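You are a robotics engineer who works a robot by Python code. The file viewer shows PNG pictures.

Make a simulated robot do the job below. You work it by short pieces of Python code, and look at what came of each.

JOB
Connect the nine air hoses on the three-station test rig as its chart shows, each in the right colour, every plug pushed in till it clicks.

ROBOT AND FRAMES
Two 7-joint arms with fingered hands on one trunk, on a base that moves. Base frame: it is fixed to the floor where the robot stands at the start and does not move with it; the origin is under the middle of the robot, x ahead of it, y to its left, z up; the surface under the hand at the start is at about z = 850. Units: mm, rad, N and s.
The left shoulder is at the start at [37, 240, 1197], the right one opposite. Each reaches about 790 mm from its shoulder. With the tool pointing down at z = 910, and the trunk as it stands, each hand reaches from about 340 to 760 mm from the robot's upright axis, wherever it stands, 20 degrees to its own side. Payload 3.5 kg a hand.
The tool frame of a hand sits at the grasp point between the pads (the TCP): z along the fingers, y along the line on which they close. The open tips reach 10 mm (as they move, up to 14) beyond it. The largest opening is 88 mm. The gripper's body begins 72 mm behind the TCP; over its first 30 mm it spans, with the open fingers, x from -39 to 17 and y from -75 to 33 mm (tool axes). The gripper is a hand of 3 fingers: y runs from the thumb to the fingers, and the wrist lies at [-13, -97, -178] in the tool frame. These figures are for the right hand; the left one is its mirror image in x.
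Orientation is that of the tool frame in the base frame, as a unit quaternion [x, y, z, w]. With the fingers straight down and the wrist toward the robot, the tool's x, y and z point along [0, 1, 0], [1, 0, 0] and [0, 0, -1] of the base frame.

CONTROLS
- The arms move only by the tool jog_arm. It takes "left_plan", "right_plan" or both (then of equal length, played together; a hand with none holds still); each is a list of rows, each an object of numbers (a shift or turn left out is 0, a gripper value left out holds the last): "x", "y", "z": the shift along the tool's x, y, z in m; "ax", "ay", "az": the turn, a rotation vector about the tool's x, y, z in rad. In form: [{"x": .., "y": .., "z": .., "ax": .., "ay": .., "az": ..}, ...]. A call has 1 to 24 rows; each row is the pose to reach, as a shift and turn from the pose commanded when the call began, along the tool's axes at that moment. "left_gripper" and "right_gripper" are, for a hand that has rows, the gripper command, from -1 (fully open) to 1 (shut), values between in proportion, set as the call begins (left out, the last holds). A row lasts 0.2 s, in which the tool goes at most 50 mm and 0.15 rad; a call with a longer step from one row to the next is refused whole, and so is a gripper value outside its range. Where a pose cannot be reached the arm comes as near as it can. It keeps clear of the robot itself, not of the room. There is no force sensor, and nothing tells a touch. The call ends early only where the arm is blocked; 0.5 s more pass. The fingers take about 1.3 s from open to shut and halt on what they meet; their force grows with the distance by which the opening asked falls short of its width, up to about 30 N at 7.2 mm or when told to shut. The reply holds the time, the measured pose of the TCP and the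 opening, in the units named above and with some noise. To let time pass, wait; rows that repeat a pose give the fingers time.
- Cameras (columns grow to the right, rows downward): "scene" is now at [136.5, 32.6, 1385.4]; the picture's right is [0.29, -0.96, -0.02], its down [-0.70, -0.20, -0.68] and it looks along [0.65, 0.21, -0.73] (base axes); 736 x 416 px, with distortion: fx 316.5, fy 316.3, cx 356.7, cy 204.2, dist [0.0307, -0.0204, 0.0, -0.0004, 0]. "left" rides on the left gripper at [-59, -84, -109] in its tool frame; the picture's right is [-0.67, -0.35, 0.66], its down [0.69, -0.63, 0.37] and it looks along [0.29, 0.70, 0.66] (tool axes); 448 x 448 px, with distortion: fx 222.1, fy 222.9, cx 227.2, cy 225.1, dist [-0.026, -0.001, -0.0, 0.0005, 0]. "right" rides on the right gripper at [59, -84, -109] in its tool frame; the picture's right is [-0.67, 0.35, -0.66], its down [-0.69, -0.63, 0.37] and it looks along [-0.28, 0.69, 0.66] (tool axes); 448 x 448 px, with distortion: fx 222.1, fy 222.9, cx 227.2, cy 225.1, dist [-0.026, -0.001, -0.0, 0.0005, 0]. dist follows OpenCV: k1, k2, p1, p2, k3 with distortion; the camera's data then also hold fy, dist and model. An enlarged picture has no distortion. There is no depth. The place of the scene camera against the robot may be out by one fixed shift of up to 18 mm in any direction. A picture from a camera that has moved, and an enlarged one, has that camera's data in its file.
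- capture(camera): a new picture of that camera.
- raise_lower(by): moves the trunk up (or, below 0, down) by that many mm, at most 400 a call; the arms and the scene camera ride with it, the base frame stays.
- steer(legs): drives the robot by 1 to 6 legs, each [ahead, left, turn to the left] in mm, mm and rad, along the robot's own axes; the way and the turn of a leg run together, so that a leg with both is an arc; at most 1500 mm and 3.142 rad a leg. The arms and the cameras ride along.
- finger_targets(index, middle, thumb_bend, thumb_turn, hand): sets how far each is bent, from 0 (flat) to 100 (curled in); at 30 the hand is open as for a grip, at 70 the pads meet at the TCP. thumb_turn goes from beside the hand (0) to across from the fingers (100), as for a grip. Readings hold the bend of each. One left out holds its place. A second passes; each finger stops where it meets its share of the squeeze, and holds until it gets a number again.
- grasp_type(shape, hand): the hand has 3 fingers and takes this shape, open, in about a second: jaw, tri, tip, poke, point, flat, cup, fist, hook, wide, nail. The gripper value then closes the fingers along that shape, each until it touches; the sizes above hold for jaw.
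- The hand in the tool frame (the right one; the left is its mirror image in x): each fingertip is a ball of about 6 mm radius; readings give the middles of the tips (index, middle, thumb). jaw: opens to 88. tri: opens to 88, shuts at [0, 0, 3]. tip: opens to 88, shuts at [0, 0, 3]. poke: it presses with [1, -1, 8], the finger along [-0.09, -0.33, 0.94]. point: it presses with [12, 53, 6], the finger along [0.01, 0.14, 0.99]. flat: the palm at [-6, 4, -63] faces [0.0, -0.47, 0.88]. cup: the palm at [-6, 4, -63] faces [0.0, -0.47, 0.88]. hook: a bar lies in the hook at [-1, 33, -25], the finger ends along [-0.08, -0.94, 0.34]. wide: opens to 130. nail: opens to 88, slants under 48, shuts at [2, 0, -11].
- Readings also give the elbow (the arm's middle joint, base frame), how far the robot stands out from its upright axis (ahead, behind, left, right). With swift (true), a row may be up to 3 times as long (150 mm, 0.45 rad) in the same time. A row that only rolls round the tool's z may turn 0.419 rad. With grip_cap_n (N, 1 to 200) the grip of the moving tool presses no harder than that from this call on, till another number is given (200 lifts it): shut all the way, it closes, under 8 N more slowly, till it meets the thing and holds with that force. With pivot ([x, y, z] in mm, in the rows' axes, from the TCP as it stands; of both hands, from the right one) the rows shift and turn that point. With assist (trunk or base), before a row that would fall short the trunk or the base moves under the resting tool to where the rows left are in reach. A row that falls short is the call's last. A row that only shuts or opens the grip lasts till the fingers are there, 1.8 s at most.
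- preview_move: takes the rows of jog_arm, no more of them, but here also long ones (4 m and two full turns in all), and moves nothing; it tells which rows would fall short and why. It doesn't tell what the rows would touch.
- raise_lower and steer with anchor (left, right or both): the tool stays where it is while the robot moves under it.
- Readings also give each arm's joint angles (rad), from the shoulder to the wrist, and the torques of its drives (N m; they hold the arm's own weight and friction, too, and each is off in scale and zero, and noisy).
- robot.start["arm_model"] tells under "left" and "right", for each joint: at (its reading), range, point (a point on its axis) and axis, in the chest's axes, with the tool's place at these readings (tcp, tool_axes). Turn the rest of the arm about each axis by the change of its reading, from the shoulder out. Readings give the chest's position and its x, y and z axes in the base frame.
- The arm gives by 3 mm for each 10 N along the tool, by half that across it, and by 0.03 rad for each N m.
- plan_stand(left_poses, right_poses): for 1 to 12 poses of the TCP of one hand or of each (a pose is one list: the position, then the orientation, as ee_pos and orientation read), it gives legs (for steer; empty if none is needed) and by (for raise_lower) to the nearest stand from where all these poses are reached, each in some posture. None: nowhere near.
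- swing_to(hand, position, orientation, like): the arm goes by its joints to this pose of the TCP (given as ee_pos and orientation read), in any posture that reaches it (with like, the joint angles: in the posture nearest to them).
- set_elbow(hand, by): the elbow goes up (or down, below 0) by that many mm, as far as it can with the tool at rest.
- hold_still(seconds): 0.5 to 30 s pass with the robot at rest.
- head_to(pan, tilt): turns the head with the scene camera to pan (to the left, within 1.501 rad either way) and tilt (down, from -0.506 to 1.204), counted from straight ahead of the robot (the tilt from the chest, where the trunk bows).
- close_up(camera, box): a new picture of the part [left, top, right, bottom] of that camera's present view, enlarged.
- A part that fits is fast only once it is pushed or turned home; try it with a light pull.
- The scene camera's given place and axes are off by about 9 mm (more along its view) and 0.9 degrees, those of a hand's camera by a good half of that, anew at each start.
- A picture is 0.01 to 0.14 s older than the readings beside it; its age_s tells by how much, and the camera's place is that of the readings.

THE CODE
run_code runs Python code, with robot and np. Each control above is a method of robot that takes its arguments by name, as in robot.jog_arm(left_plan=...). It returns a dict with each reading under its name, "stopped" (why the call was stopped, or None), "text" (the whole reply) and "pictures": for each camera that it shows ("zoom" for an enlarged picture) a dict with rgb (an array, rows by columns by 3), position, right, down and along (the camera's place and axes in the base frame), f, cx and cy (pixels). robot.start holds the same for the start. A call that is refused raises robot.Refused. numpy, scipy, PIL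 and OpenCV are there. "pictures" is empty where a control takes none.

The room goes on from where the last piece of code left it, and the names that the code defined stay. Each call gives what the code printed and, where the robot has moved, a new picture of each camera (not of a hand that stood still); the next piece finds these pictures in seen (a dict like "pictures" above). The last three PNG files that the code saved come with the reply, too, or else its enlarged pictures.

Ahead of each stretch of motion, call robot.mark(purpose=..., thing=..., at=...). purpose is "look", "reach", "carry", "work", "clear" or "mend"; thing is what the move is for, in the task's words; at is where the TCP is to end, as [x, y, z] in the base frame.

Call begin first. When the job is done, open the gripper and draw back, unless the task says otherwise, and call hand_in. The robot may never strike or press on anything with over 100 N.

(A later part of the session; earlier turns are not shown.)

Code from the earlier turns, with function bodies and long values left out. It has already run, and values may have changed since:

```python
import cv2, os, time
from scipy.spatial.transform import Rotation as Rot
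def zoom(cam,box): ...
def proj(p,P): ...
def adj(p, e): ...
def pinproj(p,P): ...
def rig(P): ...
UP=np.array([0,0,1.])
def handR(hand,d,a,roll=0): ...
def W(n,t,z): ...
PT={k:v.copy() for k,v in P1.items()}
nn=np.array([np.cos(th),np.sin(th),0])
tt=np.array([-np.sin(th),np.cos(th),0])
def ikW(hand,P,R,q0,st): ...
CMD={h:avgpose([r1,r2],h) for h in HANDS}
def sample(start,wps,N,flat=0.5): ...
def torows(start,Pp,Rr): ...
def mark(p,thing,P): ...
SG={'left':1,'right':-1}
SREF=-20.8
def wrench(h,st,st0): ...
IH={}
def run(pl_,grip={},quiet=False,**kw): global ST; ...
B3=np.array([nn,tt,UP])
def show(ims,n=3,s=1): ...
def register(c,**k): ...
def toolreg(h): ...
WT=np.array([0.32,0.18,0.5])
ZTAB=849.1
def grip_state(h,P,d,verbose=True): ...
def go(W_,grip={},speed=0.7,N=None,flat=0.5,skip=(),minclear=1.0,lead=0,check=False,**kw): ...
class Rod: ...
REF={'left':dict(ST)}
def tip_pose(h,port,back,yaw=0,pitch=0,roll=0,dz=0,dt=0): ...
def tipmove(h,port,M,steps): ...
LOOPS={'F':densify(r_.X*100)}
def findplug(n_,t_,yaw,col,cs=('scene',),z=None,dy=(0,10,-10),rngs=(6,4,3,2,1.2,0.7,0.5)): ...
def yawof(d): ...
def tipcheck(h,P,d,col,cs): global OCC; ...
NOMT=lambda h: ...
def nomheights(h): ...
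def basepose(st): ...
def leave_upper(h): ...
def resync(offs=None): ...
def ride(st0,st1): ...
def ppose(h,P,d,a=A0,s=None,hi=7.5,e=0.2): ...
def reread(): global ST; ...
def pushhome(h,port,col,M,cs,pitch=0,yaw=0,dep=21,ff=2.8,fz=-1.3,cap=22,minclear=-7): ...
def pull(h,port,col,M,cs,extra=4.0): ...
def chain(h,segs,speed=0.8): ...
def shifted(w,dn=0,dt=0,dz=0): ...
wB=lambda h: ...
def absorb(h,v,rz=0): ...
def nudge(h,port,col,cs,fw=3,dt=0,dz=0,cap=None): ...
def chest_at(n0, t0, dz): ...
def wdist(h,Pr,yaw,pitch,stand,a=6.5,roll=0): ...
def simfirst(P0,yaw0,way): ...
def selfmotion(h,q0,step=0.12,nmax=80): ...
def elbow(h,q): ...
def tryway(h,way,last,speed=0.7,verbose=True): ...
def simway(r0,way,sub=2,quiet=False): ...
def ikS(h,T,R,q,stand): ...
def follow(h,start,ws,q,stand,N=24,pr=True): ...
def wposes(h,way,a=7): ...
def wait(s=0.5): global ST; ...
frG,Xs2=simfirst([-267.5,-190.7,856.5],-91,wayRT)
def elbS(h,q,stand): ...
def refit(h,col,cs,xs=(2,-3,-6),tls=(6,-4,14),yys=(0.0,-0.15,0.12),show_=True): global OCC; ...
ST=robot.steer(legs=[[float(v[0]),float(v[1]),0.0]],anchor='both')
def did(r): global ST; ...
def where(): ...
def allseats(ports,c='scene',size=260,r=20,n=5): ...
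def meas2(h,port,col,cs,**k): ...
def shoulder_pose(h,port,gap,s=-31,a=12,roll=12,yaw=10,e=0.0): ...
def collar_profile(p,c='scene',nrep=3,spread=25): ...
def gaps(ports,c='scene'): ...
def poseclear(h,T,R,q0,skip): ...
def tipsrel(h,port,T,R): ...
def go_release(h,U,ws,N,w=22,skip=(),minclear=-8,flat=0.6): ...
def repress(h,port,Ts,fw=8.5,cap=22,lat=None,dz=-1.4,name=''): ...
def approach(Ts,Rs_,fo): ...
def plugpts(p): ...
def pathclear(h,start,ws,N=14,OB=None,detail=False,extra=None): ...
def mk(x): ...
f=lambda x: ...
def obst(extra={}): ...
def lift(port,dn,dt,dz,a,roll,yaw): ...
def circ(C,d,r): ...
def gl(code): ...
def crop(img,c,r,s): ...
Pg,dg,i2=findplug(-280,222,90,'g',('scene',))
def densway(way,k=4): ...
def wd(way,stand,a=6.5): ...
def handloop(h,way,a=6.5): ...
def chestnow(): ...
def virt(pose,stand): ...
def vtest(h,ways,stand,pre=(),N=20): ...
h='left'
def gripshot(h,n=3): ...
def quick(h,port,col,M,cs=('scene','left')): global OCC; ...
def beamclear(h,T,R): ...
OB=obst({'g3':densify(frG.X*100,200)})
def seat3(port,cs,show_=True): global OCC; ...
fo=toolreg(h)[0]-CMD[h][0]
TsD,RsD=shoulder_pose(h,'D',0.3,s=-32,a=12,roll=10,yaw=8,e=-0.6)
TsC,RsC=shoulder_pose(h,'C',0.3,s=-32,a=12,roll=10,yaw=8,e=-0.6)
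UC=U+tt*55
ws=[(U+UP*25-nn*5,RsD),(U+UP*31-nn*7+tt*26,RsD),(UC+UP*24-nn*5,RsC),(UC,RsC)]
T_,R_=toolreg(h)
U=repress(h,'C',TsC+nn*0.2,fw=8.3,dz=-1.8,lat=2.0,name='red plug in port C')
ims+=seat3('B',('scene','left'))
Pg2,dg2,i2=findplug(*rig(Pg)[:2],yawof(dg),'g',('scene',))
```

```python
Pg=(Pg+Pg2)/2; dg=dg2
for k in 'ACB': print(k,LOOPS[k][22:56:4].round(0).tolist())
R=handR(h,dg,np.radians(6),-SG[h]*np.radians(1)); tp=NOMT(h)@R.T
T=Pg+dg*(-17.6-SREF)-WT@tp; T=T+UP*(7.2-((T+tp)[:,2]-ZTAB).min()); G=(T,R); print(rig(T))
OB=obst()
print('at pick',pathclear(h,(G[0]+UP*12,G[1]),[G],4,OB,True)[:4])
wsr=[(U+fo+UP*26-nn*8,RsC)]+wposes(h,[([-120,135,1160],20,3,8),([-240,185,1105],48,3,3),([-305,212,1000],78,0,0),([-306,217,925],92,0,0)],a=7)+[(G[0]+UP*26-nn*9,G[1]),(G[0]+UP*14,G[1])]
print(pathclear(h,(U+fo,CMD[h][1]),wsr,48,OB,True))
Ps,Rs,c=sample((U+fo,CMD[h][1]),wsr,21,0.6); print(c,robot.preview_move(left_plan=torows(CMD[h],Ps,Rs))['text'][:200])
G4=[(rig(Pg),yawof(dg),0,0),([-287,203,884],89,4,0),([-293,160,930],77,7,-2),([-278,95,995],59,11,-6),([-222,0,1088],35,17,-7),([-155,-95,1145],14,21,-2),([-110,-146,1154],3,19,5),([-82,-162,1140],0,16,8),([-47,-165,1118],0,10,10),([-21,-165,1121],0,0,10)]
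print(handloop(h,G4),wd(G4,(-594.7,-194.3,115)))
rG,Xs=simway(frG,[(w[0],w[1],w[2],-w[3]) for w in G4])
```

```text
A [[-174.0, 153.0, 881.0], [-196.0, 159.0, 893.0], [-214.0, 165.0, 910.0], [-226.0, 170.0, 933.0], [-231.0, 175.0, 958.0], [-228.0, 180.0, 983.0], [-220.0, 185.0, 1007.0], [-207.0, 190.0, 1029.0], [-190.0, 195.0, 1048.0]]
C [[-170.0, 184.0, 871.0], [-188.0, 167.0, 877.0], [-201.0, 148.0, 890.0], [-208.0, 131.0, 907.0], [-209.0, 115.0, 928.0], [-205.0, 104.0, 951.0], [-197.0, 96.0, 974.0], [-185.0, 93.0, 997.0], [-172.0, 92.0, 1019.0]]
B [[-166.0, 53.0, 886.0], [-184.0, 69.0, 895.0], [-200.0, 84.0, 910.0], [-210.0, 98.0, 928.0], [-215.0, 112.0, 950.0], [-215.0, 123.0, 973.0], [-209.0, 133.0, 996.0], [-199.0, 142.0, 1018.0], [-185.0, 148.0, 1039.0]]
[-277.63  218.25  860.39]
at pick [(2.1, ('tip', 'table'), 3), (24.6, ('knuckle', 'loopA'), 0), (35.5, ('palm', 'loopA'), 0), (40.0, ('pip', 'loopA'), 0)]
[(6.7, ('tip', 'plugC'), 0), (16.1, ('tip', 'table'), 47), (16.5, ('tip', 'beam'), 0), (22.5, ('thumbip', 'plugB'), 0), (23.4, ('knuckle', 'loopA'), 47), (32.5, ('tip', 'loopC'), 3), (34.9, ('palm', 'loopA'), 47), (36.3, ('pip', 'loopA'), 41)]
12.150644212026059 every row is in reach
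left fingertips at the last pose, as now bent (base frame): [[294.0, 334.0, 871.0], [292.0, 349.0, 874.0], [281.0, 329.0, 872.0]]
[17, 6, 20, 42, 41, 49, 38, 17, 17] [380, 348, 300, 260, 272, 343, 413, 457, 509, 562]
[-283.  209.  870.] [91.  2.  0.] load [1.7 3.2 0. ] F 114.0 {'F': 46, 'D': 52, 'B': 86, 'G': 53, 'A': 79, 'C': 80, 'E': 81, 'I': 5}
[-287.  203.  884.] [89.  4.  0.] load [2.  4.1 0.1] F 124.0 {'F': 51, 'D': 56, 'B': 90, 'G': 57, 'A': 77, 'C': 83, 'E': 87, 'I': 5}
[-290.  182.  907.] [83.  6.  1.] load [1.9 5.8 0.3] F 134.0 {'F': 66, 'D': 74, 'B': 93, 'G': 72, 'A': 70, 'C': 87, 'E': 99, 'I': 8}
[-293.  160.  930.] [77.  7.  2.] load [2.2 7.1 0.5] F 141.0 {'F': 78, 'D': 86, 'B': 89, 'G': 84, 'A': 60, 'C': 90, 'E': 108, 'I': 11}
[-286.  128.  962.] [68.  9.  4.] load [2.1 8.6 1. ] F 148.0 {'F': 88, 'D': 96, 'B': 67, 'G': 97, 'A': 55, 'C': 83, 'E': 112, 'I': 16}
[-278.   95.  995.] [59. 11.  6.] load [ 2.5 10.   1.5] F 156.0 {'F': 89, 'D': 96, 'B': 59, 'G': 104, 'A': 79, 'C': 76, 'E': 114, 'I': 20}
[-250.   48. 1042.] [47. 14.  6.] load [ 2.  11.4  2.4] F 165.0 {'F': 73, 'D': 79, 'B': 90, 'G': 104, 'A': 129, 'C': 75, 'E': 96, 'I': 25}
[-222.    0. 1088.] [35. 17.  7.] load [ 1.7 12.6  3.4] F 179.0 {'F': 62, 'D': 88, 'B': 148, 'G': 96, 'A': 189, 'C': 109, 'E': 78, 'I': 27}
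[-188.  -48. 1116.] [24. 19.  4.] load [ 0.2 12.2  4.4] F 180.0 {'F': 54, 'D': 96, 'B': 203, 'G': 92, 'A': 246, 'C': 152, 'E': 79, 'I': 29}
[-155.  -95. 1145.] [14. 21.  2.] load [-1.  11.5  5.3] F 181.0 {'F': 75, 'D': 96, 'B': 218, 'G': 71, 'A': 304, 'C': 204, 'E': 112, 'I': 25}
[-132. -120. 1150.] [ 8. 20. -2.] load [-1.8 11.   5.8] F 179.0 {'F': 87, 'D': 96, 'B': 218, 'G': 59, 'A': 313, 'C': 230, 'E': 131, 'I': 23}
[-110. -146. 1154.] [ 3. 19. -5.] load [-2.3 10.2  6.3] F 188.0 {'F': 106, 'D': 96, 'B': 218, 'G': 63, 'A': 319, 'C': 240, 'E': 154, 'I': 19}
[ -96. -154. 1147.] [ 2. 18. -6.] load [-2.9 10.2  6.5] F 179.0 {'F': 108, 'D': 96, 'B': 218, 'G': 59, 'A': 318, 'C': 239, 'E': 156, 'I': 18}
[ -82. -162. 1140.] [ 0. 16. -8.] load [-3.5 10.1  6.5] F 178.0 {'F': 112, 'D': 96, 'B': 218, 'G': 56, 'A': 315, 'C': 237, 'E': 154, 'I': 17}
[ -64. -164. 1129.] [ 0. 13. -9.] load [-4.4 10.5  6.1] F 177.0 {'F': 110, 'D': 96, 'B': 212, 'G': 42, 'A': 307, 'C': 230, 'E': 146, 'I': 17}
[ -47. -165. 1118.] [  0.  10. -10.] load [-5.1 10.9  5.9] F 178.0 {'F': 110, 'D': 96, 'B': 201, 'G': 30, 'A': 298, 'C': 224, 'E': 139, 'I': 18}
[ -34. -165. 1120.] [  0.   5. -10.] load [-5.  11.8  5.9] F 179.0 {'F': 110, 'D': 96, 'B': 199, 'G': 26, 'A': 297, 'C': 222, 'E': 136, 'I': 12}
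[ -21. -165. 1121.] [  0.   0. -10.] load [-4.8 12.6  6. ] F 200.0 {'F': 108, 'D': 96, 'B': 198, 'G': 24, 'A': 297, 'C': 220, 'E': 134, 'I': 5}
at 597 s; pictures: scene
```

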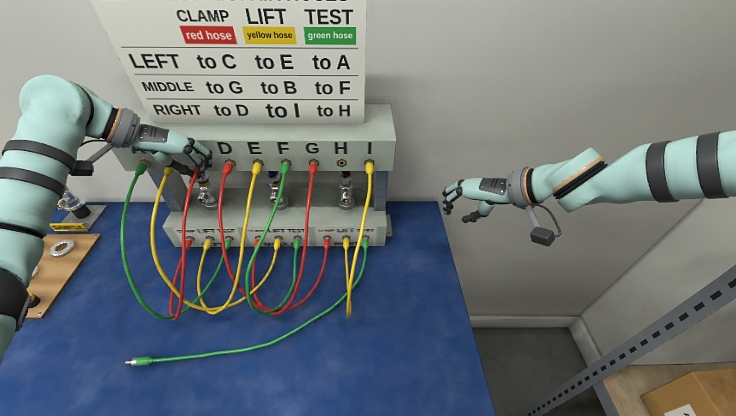

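```python
e=register('scene',nmax=6,verbose=False); v=adj(zoom('scene',[90,180,350,380]),e); im=v['rgb'].copy(); im=cv2.resize(im,None,fx=1.6,fy=1.6)
for k,colr in (('A',(255,255,255)),('C',(255,0,255)),('B',(0,255,255))):
    for u in pinproj(v,np.array([W(*p) for p in LOOPS[k][::2]])): cv2.circle(im,(int(u[0]*1.6),int(u[1]*1.6)),2,colr,-1)
e=register('right',nmax=6,verbose=False); v2=adj(seen['right'],e); im2=cv2.resize(seen['right']['rgb'],None,fx=3,fy=3)
for k,colr in (('A',(255,255,255)),('C',(255,0,255)),('B',(0,255,255))):
    for u in proj(v2,np.array([W(*p) for p in LOOPS[k][::2]])): cv2.circle(im2,(int(u[0]*3),int(u[1]*3)),2,colr,-1)
show([im],1); show([im2[:450,:800]],1)
```

```text
at 597 s; pictures: v297.png, v298.png
```

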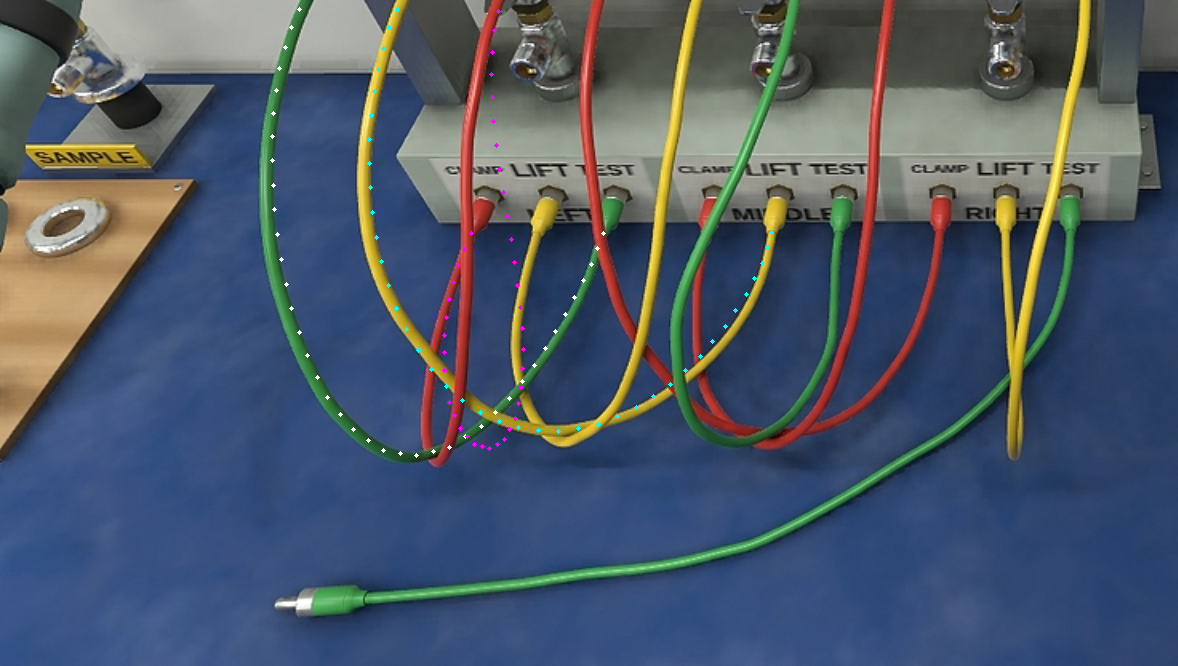

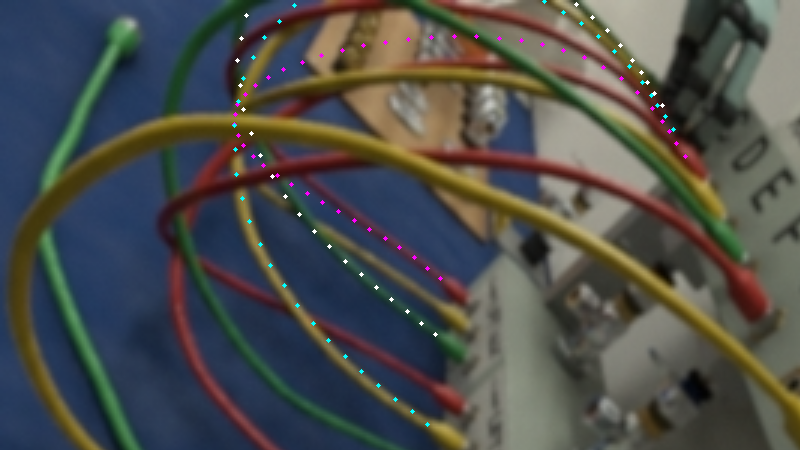

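```python
wgt=np.sin(np.linspace(0,np.pi,len(LOOPS['C'])))**2
LOOPS['C']=LOOPS['C']+wgt[:,None]*np.array([-14,30,0]); OB=obst()
print(pathclear(h,(U+fo,CMD[h][1]),wsr,48,OB,True)[:6])
fo2=B3.T@np.array([2.3,-1.2,-0.2])
ws=[(T-(fo*(1-k)+fo2*k),R) for (T,R),k in zip(wsr,(0,0.2,0.5,0.8,1,1,1))]
mark('reach','green hose, plug for port H',G[0])
go_release(h,U+nn*0.6,ws,20,w=26,skip=('C',),minclear=-3)
P1,d1,L,side,ims=tipcheck(h,Pg,dg,'g',('left','scene'))
print(nomheights(h), 'tcp-G',B3@(toolreg(h)[0]-G[0]))
show(ims,2)
```

```text
[(6.7, ('tip', 'plugC'), 0), (16.1, ('tip', 'table'), 47), (16.5, ('tip', 'beam'), 0), (22.5, ('thumbip', 'plugB'), 0), (23.4, ('knuckle', 'loopA'), 47), (24.7, ('tip', 'loopC'), 2)]
   clearance: [(10.7, ('left', 'thumbip', 'plugB'), 1)]
   loops: [(18.6, ('left', 'thumbip', 'B'), 1)]
left at [-278.8  218.2  872.6] off [ 1.1 -1.3 -2. ] [ 0.4 -0.5 -0.1] w 26.5 q [-0.34  0.33  0.22  1.99  0.69 -1.2   0.21] elbow [-665.  149. 1040.]
plug at [-278.6   214.21  857.36] yaw 93.6 pitch 0.3 inl [62, 84] / 159
   in tool [-5.4 -1.8 15.7] [ 0.99 -0.    0.11] | s [-22.3  -8.2 -16.7] side [ 21.2  20.4 -18.4] above [10.8 14.5 14.1] e=13.1 heights [19.6 23.4 21.9]
[19.48 21.84 20.91] tcp-G [ 0.16 -0.45 13.24]
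at 602 s; pictures: scene, right, left, v299.png
```

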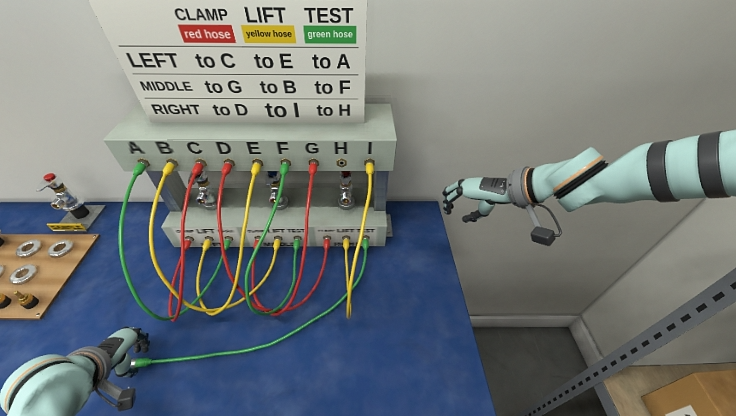

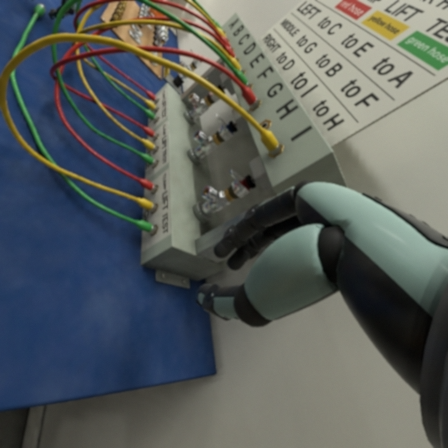

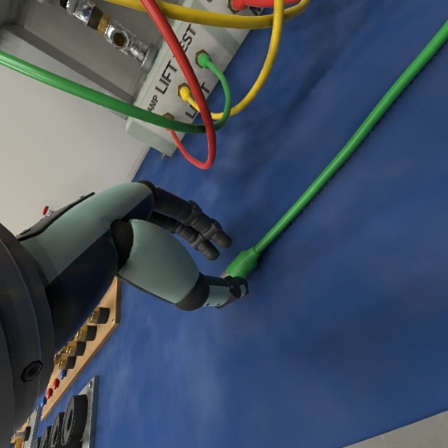

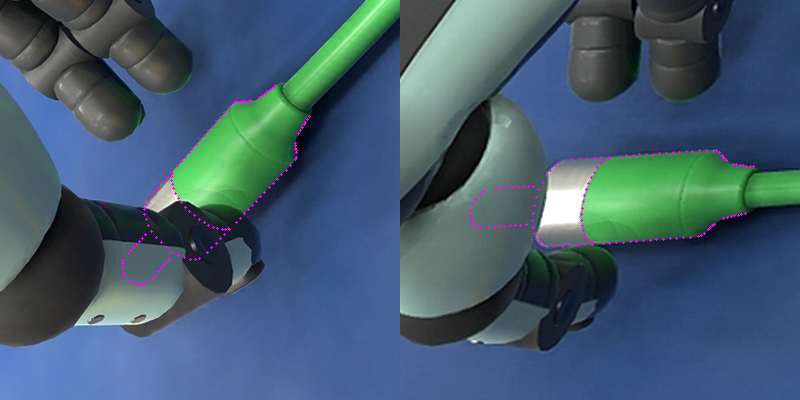

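```python
T0,R0=CMD[h]; cor=-nn*1.1-tt*0.9
go({h:[(T0+cor*0.85-UP*4,R0),(T0+cor-UP*12.3,R0)]},N=3,minclear=-5)
P1,d1,L,side,ims=tipcheck(h,Pg,dg,'g',('left','scene'))
print(nomheights(h), 'tcp-G',B3@(toolreg(h)[0]-G[0]))
show(ims,2)
```

```text
left at [-279.   216.3  862. ] off [ 2.  -2.3 -0.3] [ 0.4 -0.5 -0.1] w 26.5 q [-0.34  0.32  0.21  1.96  0.66 -1.15  0.19] elbow [-662.  144. 1037.]
plug at [-277.94  215.37  855.31] yaw 93.7 pitch -0.0 inl [43, 72] / 164
   in tool [-2.6  0.2  5.8] [ 0.99 -0.    0.12] | s [-24.  -10.  -18.4] side [ 19.2  18.4 -20.4] above [0.6 4.4 4. ] e=3.0 heights [ 7.4 11.2  9.6]
[ 8.88 11.24 10.31] tcp-G [-0.83 -1.05  0.97]
at 603 s; pictures: scene, left, v300.png
```

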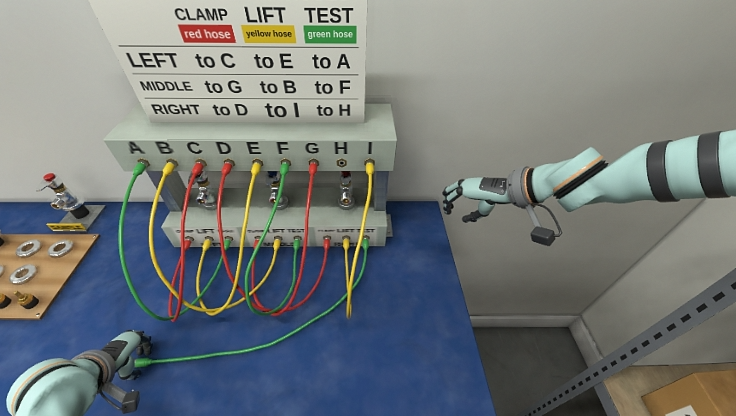

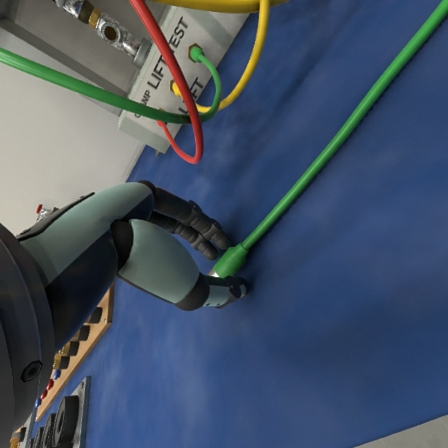

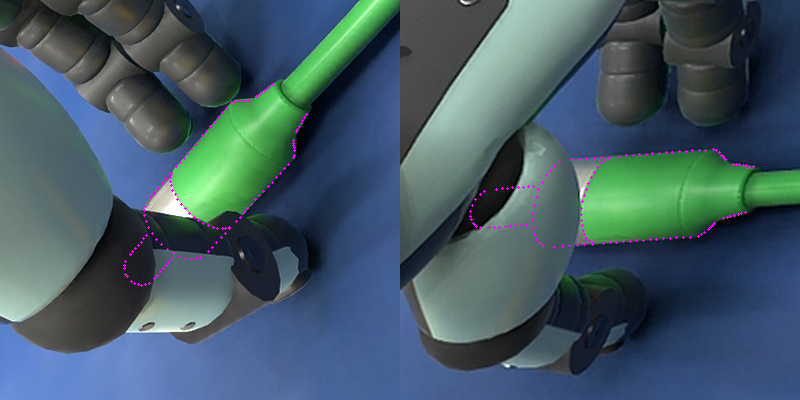

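```python
T0,R0=CMD[h]; T1=T0-UP*1.9+tt*0.9
run({h:(np.array([T1]),np.array([R0]))})
nh=nomheights(h); print(nh)
dzz=float(np.clip(7.1-nh[0],-1.0,0.6)); REF[h]=dict(ST); T1=T1+UP*dzz*0.6
run({h:(np.array([T1]*3),np.array([R0]*3))},{h:1},grip_cap_n=21)
print(nomheights(h),wrench(h,ST,REF[h]),ST['left_fingertips'])
O,d,ims=refit(h,'g',('left','scene')); ga=gripshot(h); show(ims+[ga],3)
```

```text
left at [-279.1  218.4  861.1] off [ 1.9 -1.   0.7] [ 0.4 -0.5 -0.1] w 26.6 q [-0.34  0.32  0.21  1.95  0.67 -1.15  0.18] elbow [-664.  150. 1037.]
[ 7.98 10.34  9.41]
left at [-279.1  219.   861.4] off [ 2.  -0.5  1.5] [ 0.4 -0.5 -0.1] w 7.0 q [-0.34  0.33  0.22  1.95  0.67 -1.15  0.18] elbow [-664.  150. 1037.]
[ 8.28 10.64  9.71] (array([-0.41, -1.16,  4.07]), array([0.21, 0.14, 0.22])) [[-6.1, 6.9, 3.2], [9.4, 9.3, 2.8], [0.2, -14.5, 3.0]]
refit [(80, array([-4.8, -3.5,  4.6]), array([0.99, 0.06, 0.1 ])), (72, array([-4.7, -3.4,  4.7]), array([0.99, 0.08, 0.12])), (62, array([-4.9, -4.2,  3.9]), array([ 0.99, -0.09, -0.07])), (47, array([-4.8, -3.6,  4. ]), array([ 1.  ,  0.03, -0.08]))] [45, 48]
plug at [-281.87  215.04  855.47] yaw 90.0 pitch 1.5
   in tool [-4.3 -3.8  5.1] [0.99 0.06 0.1 ] | s [-22.1  -6.6 -17.1] side [ 10.7  12.2 -11. ] above [1.8 3.7 2.5] e=2.5 heights [ 8.4 10.7  8.7]
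at 605 s; pictures: scene, left, v301.png
```

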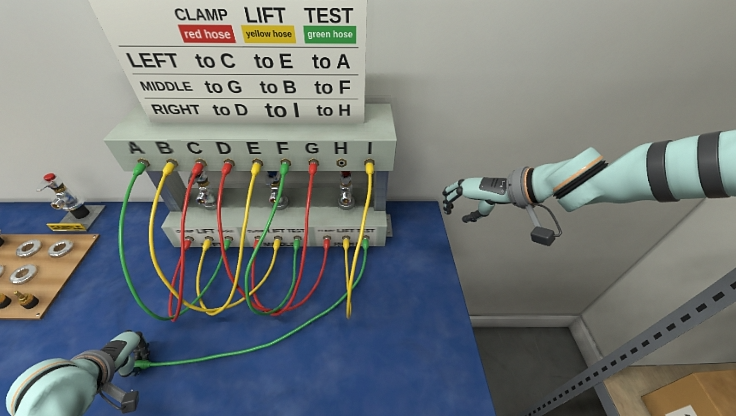

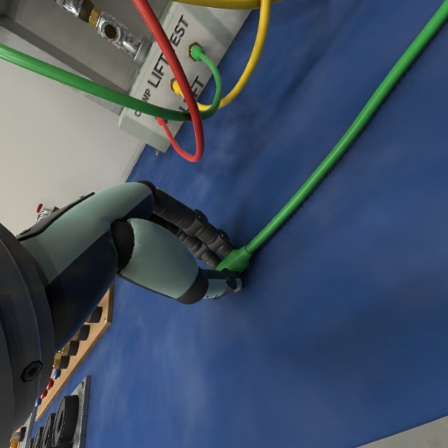

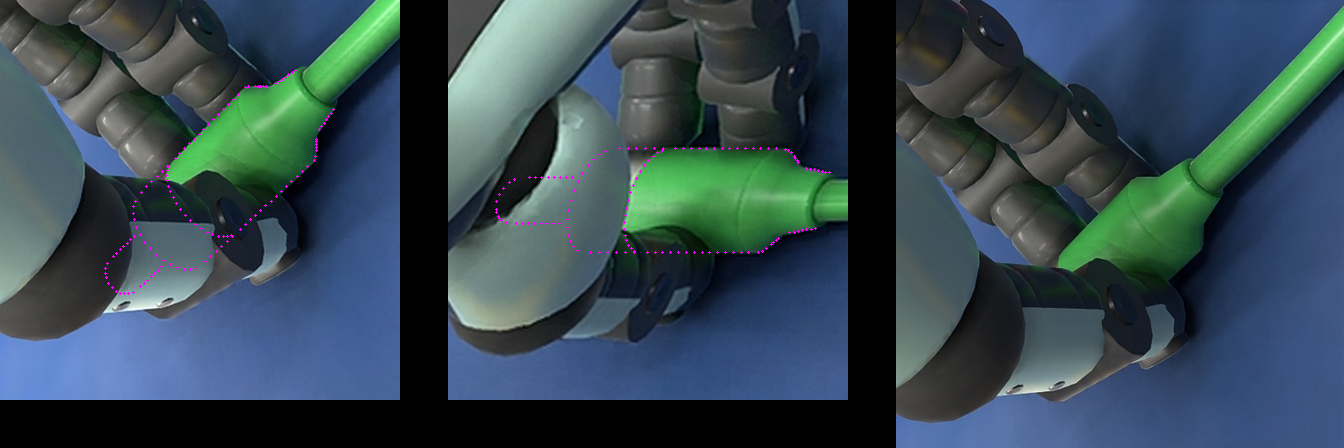

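```python
IH[h]=(np.array([-4.5,-3.8,4.6]),np.array([0.995,0.06,0.08])/np.linalg.norm([0.995,0.06,0.08]))
mark('carry','green hose, plug to port H',tip_pose(h,'H',12,0,10,10)[0])
T0,R0=CMD[h]; R1=Rot.from_euler('z',-3,degrees=True).as_matrix()@R0
go({h:[(T0+UP*11,R0),(T0+UP*27-tt*9-nn*8,R1)]},N=3,lead=1,minclear=-5)
O,d,ims=refit(h,'g',('left','scene'),xs=(4.5,2),tls=(0,6),yys=(0.0,0.12)); print(ST['left_width'],ST['left_fingertips']); gb=gripshot(h)
T,R=toolreg(h); IH[h]=((O+d*SREF-T)@R,d@R); fo=T-CMD[h][0]
G4=[(rig(Pg),yawof(dg),0,0),([-290,205,884],89,4,0),([-301,158,930],77,7,-2),([-284,92,995],59,11,-6),([-224,0,1088],35,17,-7),([-155,-95,1145],14,21,-2),([-110,-146,1154],3,19,5),([-82,-162,1140],0,16,8),([-47,-165,1118],0,10,10),([-21,-165,1121],0,0,10)]
ws,ok=tryway(h,G4[2:8],tip_pose(h,'H',13,0,8,10),speed=0.65)
print(pathclear(h,CMD[h],ws,36,OB,True))
show(ims+[gb],3)
```

```text
left at [-285.8  208.9  887.2] off [ 3.2 -1.5  0.3] [ 0.3 -0.4  0.2] w 3.7 q [-0.38  0.36  0.22  2.06  0.74 -1.23  0.2 ] elbow [-669.  155. 1049.]
refit [(76, array([-4.5, -3.8,  4.8]), array([0.99, 0.07, 0.12])), (58, array([-4.1, -3.1,  5.5]), array([0.97, 0.15, 0.19])), (52, array([-4.6, -3.3,  4.4]), array([0.99, 0.12, 0.08])), (46, array([-4.2, -3.2,  5.3]), array([0.98, 0.14, 0.17]))] [41, 44]
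plug at [-290.09  205.77  881.07] yaw 86.4 pitch -0.1
   in tool [-4.2 -4.3  4.7] [0.99 0.07 0.12] | s [-19.7  -8.1 -16.7] side [11.2 11.3 -9.6] above [0.4 2.9 1.6] e=1.5 heights [32.6 35.  33.4]
3.7 [[-3.9, 6.9, 4.4], [7.9, 7.9, 3.4], [0.7, -13.6, 3.6]]
24 rows; mine False [ 0.87  0.07 -0.01  1.38  1.49 -1.93 -0.43] | every row is in reach
[(-50.0, ('ik', ''), 12), (13.6, ('pip', 'loopA'), 2), (19.8, ('thumbip', 'loopG'), 35), (24.3, ('tip', 'plugI'), 35), (25.6, ('knuckle', 'loopA'), 0), (29.3, ('pip', 'loopB'), 5), (29.3, ('tip', 'beam'), 35), (29.7, ('tip', 'loopI'), 34)]
at 606 s; pictures: scene, left, v302.png
```

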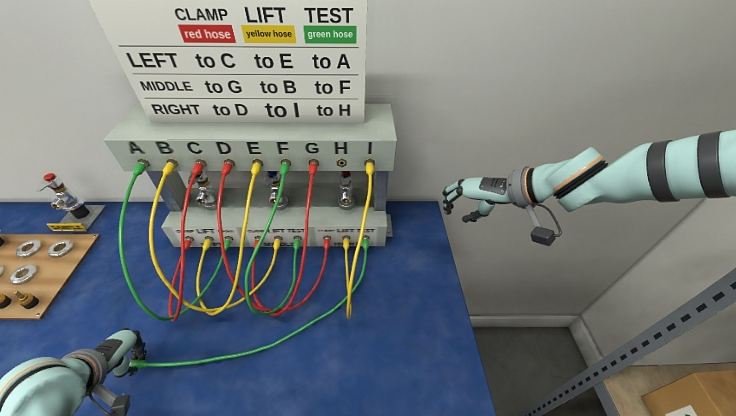

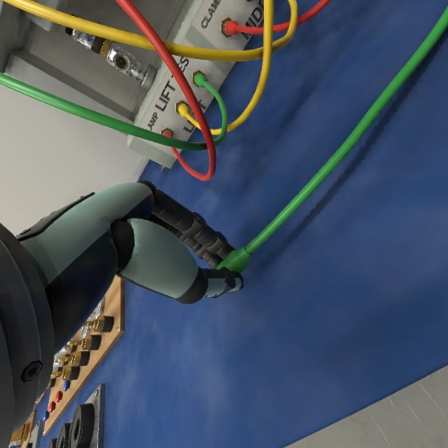

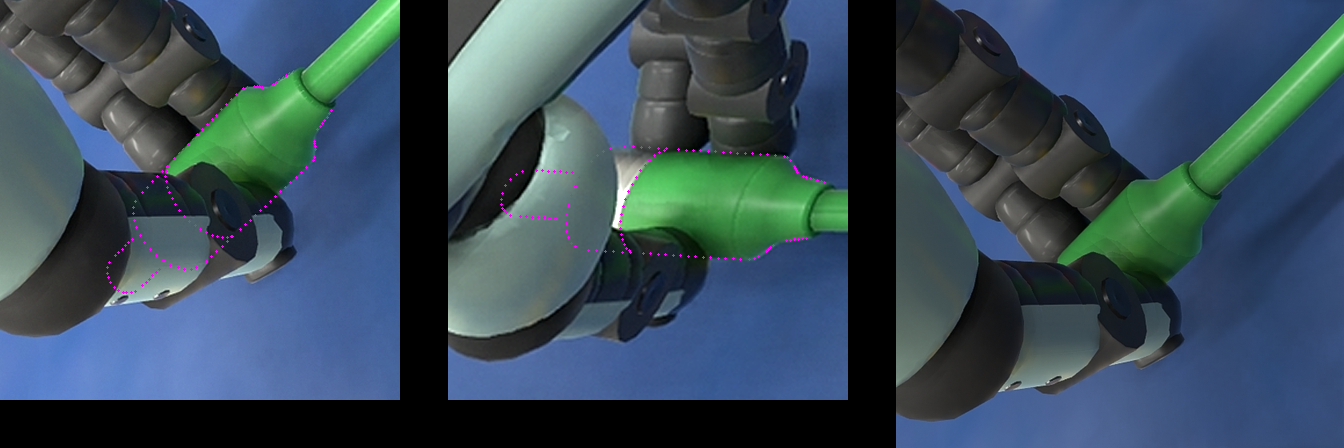

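```python
def showq(h,ws,N=24):
    q=np.array(ST[h+'_joint angles']); Ps,Rs,_=sample(CMD[h],ws,N,1.0); qs=[]; bad=[]
    for i,(T,R) in enumerate(zip(Ps,Rs)):
        q,ok=ikW(h,T,R,q,ST); qs.append(q); bad+=[] if ok else [i]
    qs=np.array(qs); print('   min',qs.min(0).round(2),'max',qs.max(0).round(2),'bad',bad)
showq(h,ws)
G5=[G4[0],G4[1],([-300,158,922],77,5,-3),([-280,85,972],58,7,-10),([-226,-5,1060],35,11,-13),([-160,-92,1135],14,18,-5),([-110,-146,1152],3,19,4),([-82,-162,1140],0,15,8),G4[-2],G4[-1]]
ws,ok=tryway(h,G5[2:8],tip_pose(h,'H',13,0,8,10),speed=0.65); showq(h,ws)
print(pathclear(h,CMD[h],ws,36,OB,True))
rG,Xs=simway(frG,[(w[0],w[1],w[2],-w[3]) for w in G5])
```

```text
min [-0.38  0.07 -0.22  1.38  0.7  -2.47 -0.43] max [ 0.87  0.38  0.18  2.48  1.49 -1.34  0.52] bad [8, 9]
24 rows; mine True [ 0.87  0.02  0.05  1.38  1.45 -1.99 -0.44] | every row is in reach
   min [-0.38  0.02 -0.25  1.38  0.73 -2.61 -0.44] max [ 0.87  0.38  0.18  2.38  1.51 -1.35  0.65] bad []
[(12.7, ('pip', 'loopA'), 2), (19.8, ('thumbip', 'loopG'), 35), (20.5, ('tip', 'loopF'), 17), (21.5, ('pip', 'loopF'), 14), (23.1, ('pip', 'loopB'), 5), (24.3, ('tip', 'plugI'), 35), (25.2, ('knuckle', 'loopA'), 0), (26.5, ('pip', 'loopC'), 4)]
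[-284.  210.  870.] [91.  2.  0.] load [1.9 3.2 0. ] F 115.0 {'F': 46, 'D': 50, 'B': 86, 'G': 52, 'A': 81, 'C': 71, 'E': 81, 'I': 5}
[-290.  205.  884.] [89.  4.  0.] load [2.6 4.1 0.1] F 127.0 {'F': 49, 'D': 53, 'B': 91, 'G': 56, 'A': 80, 'C': 74, 'E': 87, 'I': 5}
[-295.  182.  903.] [83.  4.  2.] load [2.3 5.8 0.3] F 134.0 {'F': 67, 'D': 74, 'B': 98, 'G': 72, 'A': 76, 'C': 77, 'E': 102, 'I': 8}
[-300.  158.  922.] [77.  5.  3.] load [2.5 7.1 0.5] F 140.0 {'F': 83, 'D': 88, 'B': 97, 'G': 87, 'A': 69, 'C': 77, 'E': 115, 'I': 11}
[-290.  122.  947.] [68.  6.  6.] load [1.7 8.3 0.8] F 145.0 {'F': 97, 'D': 96, 'B': 71, 'G': 106, 'A': 61, 'C': 61, 'E': 114, 'I': 18}
[-280.   85.  972.] [58.  7. 10.] load [1.5 9.3 1.2] F 147.0 {'F': 93, 'D': 96, 'B': 56, 'G': 120, 'A': 83, 'C': 61, 'E': 103, 'I': 26}
[-253.   40. 1016.] [46.  9. 12.] load [ 1.  10.8  2.1] F 154.0 {'F': 64, 'D': 68, 'B': 85, 'G': 119, 'A': 130, 'C': 80, 'E': 81, 'I': 31}
[-226.   -5. 1060.] [35. 11. 13.] load [ 1.2 12.2  3. ] F 167.0 {'F': 42, 'D': 77, 'B': 142, 'G': 110, 'A': 186, 'C': 120, 'E': 63, 'I': 34}
[-193.  -48. 1098.] [24. 14.  9.] load [ 0.3 12.6  4.1] F 177.0 {'F': 41, 'D': 96, 'B': 198, 'G': 93, 'A': 241, 'C': 163, 'E': 70, 'I': 35}
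[-160.  -92. 1135.] [14. 18.  5.] load [-0.7 11.9  5.1] F 180.0 {'F': 69, 'D': 96, 'B': 218, 'G': 67, 'A': 298, 'C': 210, 'E': 106, 'I': 28}
[-135. -119. 1144.] [ 8. 18.  0.] load [-1.7 11.2  5.7] F 179.0 {'F': 83, 'D': 96, 'B': 218, 'G': 55, 'A': 313, 'C': 236, 'E': 127, 'I': 26}
[-110. -146. 1152.] [ 3. 19. -4.] load [-2.5 10.5  6.2] F 178.0 {'F': 105, 'D': 96, 'B': 218, 'G': 61, 'A': 319, 'C': 263, 'E': 153, 'I': 20}
[ -96. -154. 1146.] [ 2. 17. -6.] load [-2.9 10.2  6.5] F 180.0 {'F': 107, 'D': 96, 'B': 218, 'G': 58, 'A': 319, 'C': 264, 'E': 156, 'I': 19}
[ -82. -162. 1140.] [ 0. 15. -8.] load [-3.4 10.2  6.5] F 180.0 {'F': 112, 'D': 96, 'B': 218, 'G': 57, 'A': 317, 'C': 263, 'E': 154, 'I': 17}
[ -64. -164. 1129.] [ 0. 12. -9.] load [-4.3 10.6  6.1] F 177.0 {'F': 110, 'D': 96, 'B': 212, 'G': 43, 'A': 308, 'C': 257, 'E': 146, 'I': 17}
[ -47. -165. 1118.] [  0.  10. -10.] load [-5.1 10.9  5.9] F 178.0 {'F': 110, 'D': 96, 'B': 201, 'G': 30, 'A': 298, 'C': 251, 'E': 139, 'I': 18}
[ -34. -165. 1120.] [  0.   5. -10.] load [-5.  11.8  5.9] F 179.0 {'F': 110, 'D': 96, 'B': 199, 'G': 26, 'A': 297, 'C': 249, 'E': 136, 'I': 12}
[ -21. -165. 1121.] [  0.   0. -10.] load [-4.8 12.6  6. ] F 200.0 {'F': 108, 'D': 96, 'B': 198, 'G': 24, 'A': 297, 'C': 247, 'E': 134, 'I': 5}
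at 606 s; pictures: scene
```

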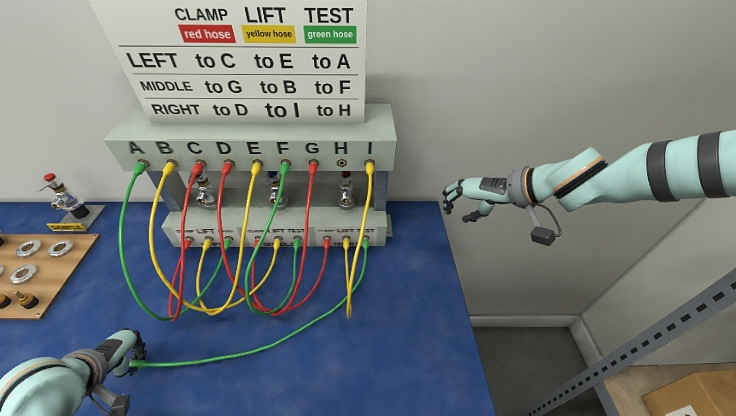

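```python
fo3=B3.T@np.array([-0.8,-3.0,2.0])
ws=[(T-(fo*(1-k)+fo3*k),R) for (T,R),k in zip(ws,(0.1,0.3,0.5,0.8,1,1,1))]
go({h:ws},speed=0.65)
print(ST['left_width'],ST['left_fingertips'])
cs=('scene','left','right')
M=meas2(h,'H','g',cs,xs=(4.5,2),tls=(0,-6,6),yys=(0.0,0.12)); show(M['ims'],3)
```

```text
clearance: [(11.2, ('left', 'thumbip', 'plugG'), 24)]
   loops: [(16.2, ('left', 'thumbip', 'G'), 24), (16.7, ('left', 'pip', 'A'), 3)]
left at [ -46.2 -167.3 1121. ] off [-2.  -2.3  0.8] [ 0.2 -0.3  0.2] w 3.3 q [ 0.87  0.22 -0.21  1.42  1.57 -1.76 -0.4 ] elbow [-318.   68. 1142.]
3.3 [[-6.0, 6.7, 5.0], [10.6, 8.8, 2.8], [1.2, -11.8, 2.4]]
refit [(57, array([-6. , -3.2,  3.7]), array([0.98, 0.14, 0.14])), (55, array([-6. , -3.2,  3.7]), array([0.98, 0.15, 0.09])), (54, array([-5.6, -3.1,  3.4]), array([0.98, 0.13, 0.15])), (54, array([-5.4, -3. ,  3.3]), array([0.98, 0.13, 0.15]))] [32, 9, 20]
plug at [ -49.59 -166.41 1114.68] yaw -3.7 pitch 8.1
   in tool [-5.  -3.5  4.4] [0.98 0.14 0.14] | s [-20.3  -4.  -16.1] side [10.2 10.  -9.1] above [-0.6  3.9  2.6] e=1.8 heights [266.5 273.2 267.5]
   H tip [-14.51  -3.66  -1.21] collar [-29.04  -2.73  -3.27] | tcp off [-1.46 -3.62  0.48]
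at 612 s; pictures: scene, left, v303.png
```

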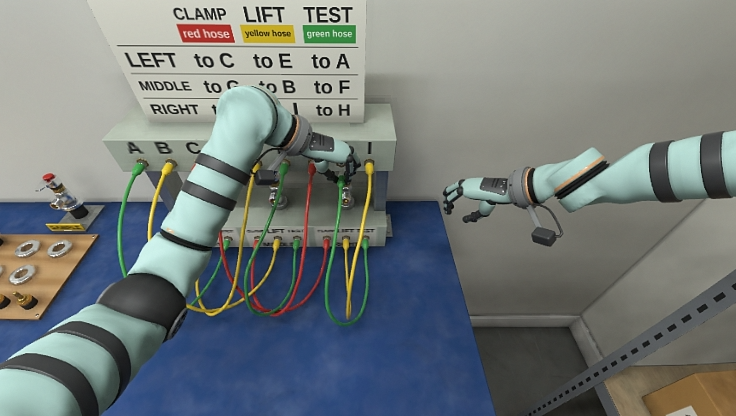

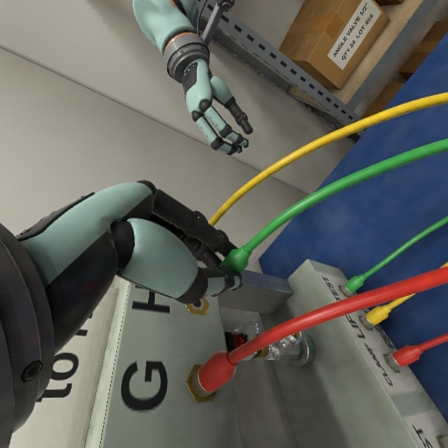

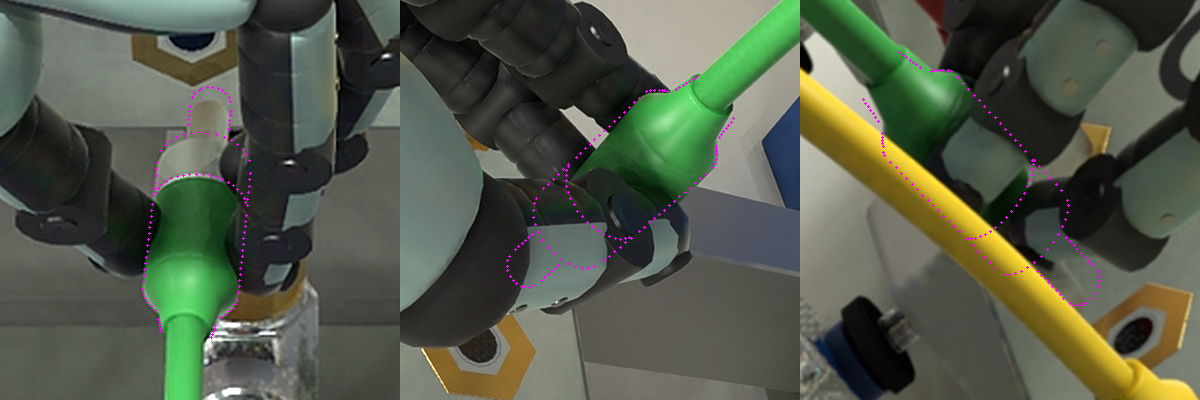

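```python
M=meas2(h,'H','g',cs,xs=(4.5,),tls=(12,16,21),yys=(0.05,0.15)); show(M['ims'],3)
IH[h]=((M['O']+M['d']*SREF-M['T'])@M['R'],M['d']@M['R'])
```

```text
refit [(98, array([-4.8, -3.8,  4.6]), array([0.97, 0.12, 0.23])), (97, array([-4.8, -3.8,  4.6]), array([0.97, 0.12, 0.23])), (97, array([-4.8, -3.8,  4.6]), array([0.97, 0.12, 0.23])), (83, array([-4.8, -3.8,  4.8]), array([0.96, 0.12, 0.25]))] [28, 35, 41]
plug at [ -49.38 -166.12 1114.46] yaw -3.9 pitch 2.7
   in tool [-4.8 -3.8  4.6] [0.97 0.12 0.23] | s [-20.5  -4.8 -16.5] side [10.6 10.6 -8.7] above [-0.4  5.6  3.3] e=2.5 heights [266.5 273.2 267.5]
   H tip [-13.99  -3.52  -4.76] collar [-28.65  -2.53  -5.45] | tcp off [-1.46 -3.63  0.48]
at 612 s; pictures: v304.png
```

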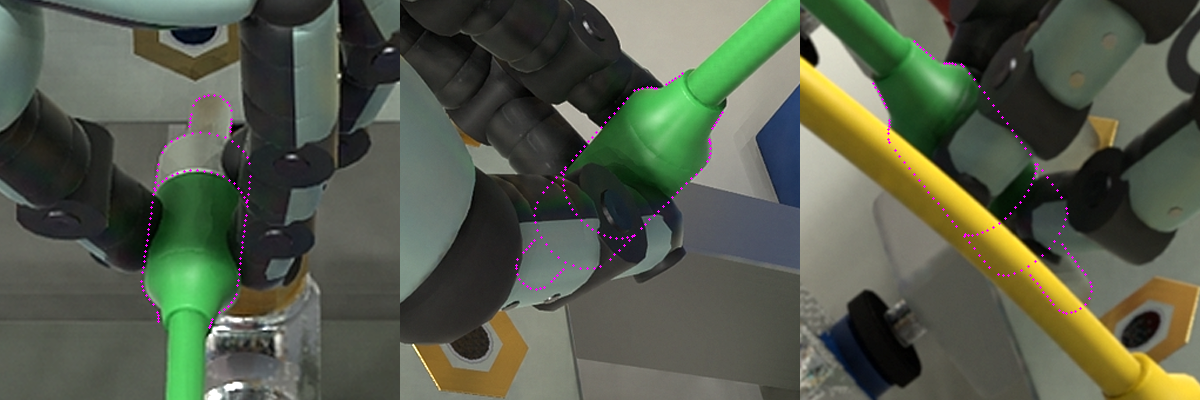

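```python
mark('work','green plug into port H',PT['H']-nn*19)
go({h:tipmove(h,'H',M,[(-8,-1.2,2.8,-0.6),(-2.6,0,3,0.3)])},N=3,skip=('H',),minclear=-3)
M=meas2(h,'H','g',cs,xs=(4.5,),tls=(13,18),yys=(0.02,0.13)); REF[h]=dict(ST); show(M['ims'],3)
```

```text
clearance: [(8.7, ('left', 'thumbip', 'plugG'), 2)]
   loops: [(16.0, ('left', 'thumbip', 'G'), 1)]
left at [ -33.9 -167.1 1126.4] off [-1.1 -3.4  1.3] [ 0.3 -0.8 -0.1] w 3.5 q [ 0.88  0.22 -0.2   1.41  1.51 -1.72 -0.38] elbow [-315.   66. 1146.]
refit [(98, array([-4.9, -2.7,  4.5]), array([0.97, 0.09, 0.24])), (98, array([-4.9, -2.7,  4.5]), array([0.97, 0.09, 0.24])), (98, array([-4.9, -2.7,  4.5]), array([0.97, 0.09, 0.24])), (97, array([-4.9, -2.7,  4.5]), array([0.97, 0.09, 0.24]))] [39, 33, 37]
plug at [ -37.67 -164.58 1119.74] yaw 1.5 pitch 2.9
   in tool [-4.7 -3.6  5. ] [0.97 0.09 0.24] | s [-21.1  -6.  -17.6] side [ 10.4   9.8 -10.1] above [-0.1  5.9  3. ] e=2.5 heights [272.1 278.7 272.2]
   H tip [-2.23  1.34  0.66] collar [-16.9    0.95  -0.08] | tcp off [-1.38 -2.96  1.24]
at 613 s; pictures: scene, left, v305.png
```

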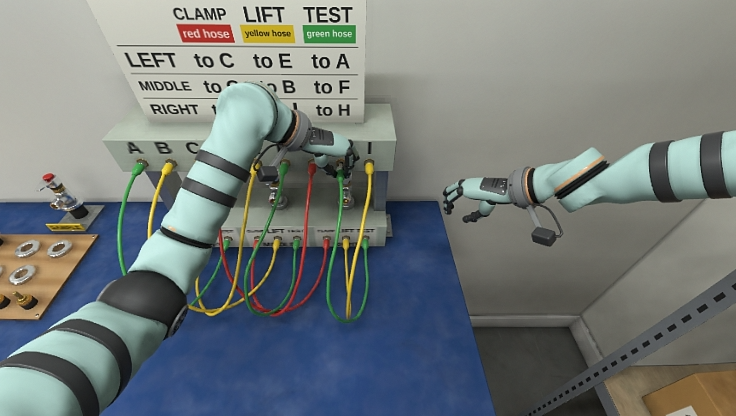

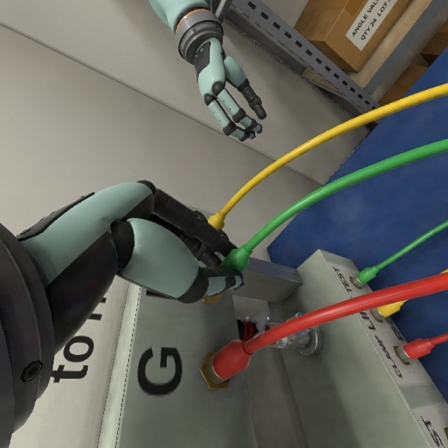

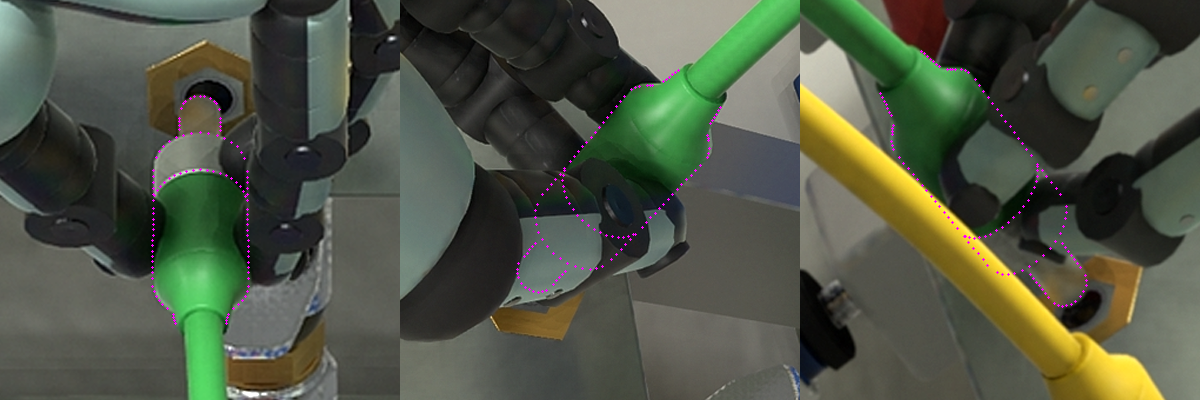

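```python
w=tipmove(h,'H',M,[(-1.2,1.0,2.7,0.0),(2.5,0.7,2.3,0.1),(6,0.3,1.6,0.1)])
run({h:(np.array([a for a,b in w]),np.array([b for a,b in w]))})
M=meas2(h,'H','g',cs,xs=(4.5,),tls=(13,18),yys=(0.02,0.13)); print(wrench(h,ST,REF[h])); print(beamclear(h,M['T'],M['R'])); show(M['ims'],3)
```

```text
left at [ -26.9 -168.6 1126.4] off [-2.3 -4.3  1.1] [ 0.4 -0.5 -0.3] w 3.6 q [ 0.93  0.22 -0.2   1.32  1.55 -1.73 -0.41] elbow [-305.   62. 1157.]
refit [(86, array([-6.4, -3.5,  5.5]), array([0.96, 0.07, 0.28])), (85, array([-6.4, -3.5,  5.6]), array([0.96, 0.07, 0.28])), (79, array([-6.2, -3.6,  5.4]), array([0.96, 0.06, 0.25])), (48, array([-6.3, -2.3,  4.8]), array([0.97, 0.16, 0.19]))] [32, 40, 28]
plug at [ -31.64 -166.1  1121.32] yaw 1.0 pitch -1.3
   in tool [-6.  -3.1  5.1] [0.96 0.07 0.28] | s [-20.2  -5.4 -16.3] side [ 9.8  9.7 -9.5] above [0.3 7.  3.4] e=3.0 heights [274.1 280.3 274. ]
   H tip [ 3.84 -0.47 -0.38] collar [-10.85  -0.73  -0.04] | tcp off [-2.38 -3.28  2.93]
(array([-5.73,  1.68, -1.62]), array([-0.43, -0.39,  0.23]))
[]
at 614 s; pictures: scene, left, v306.png
```

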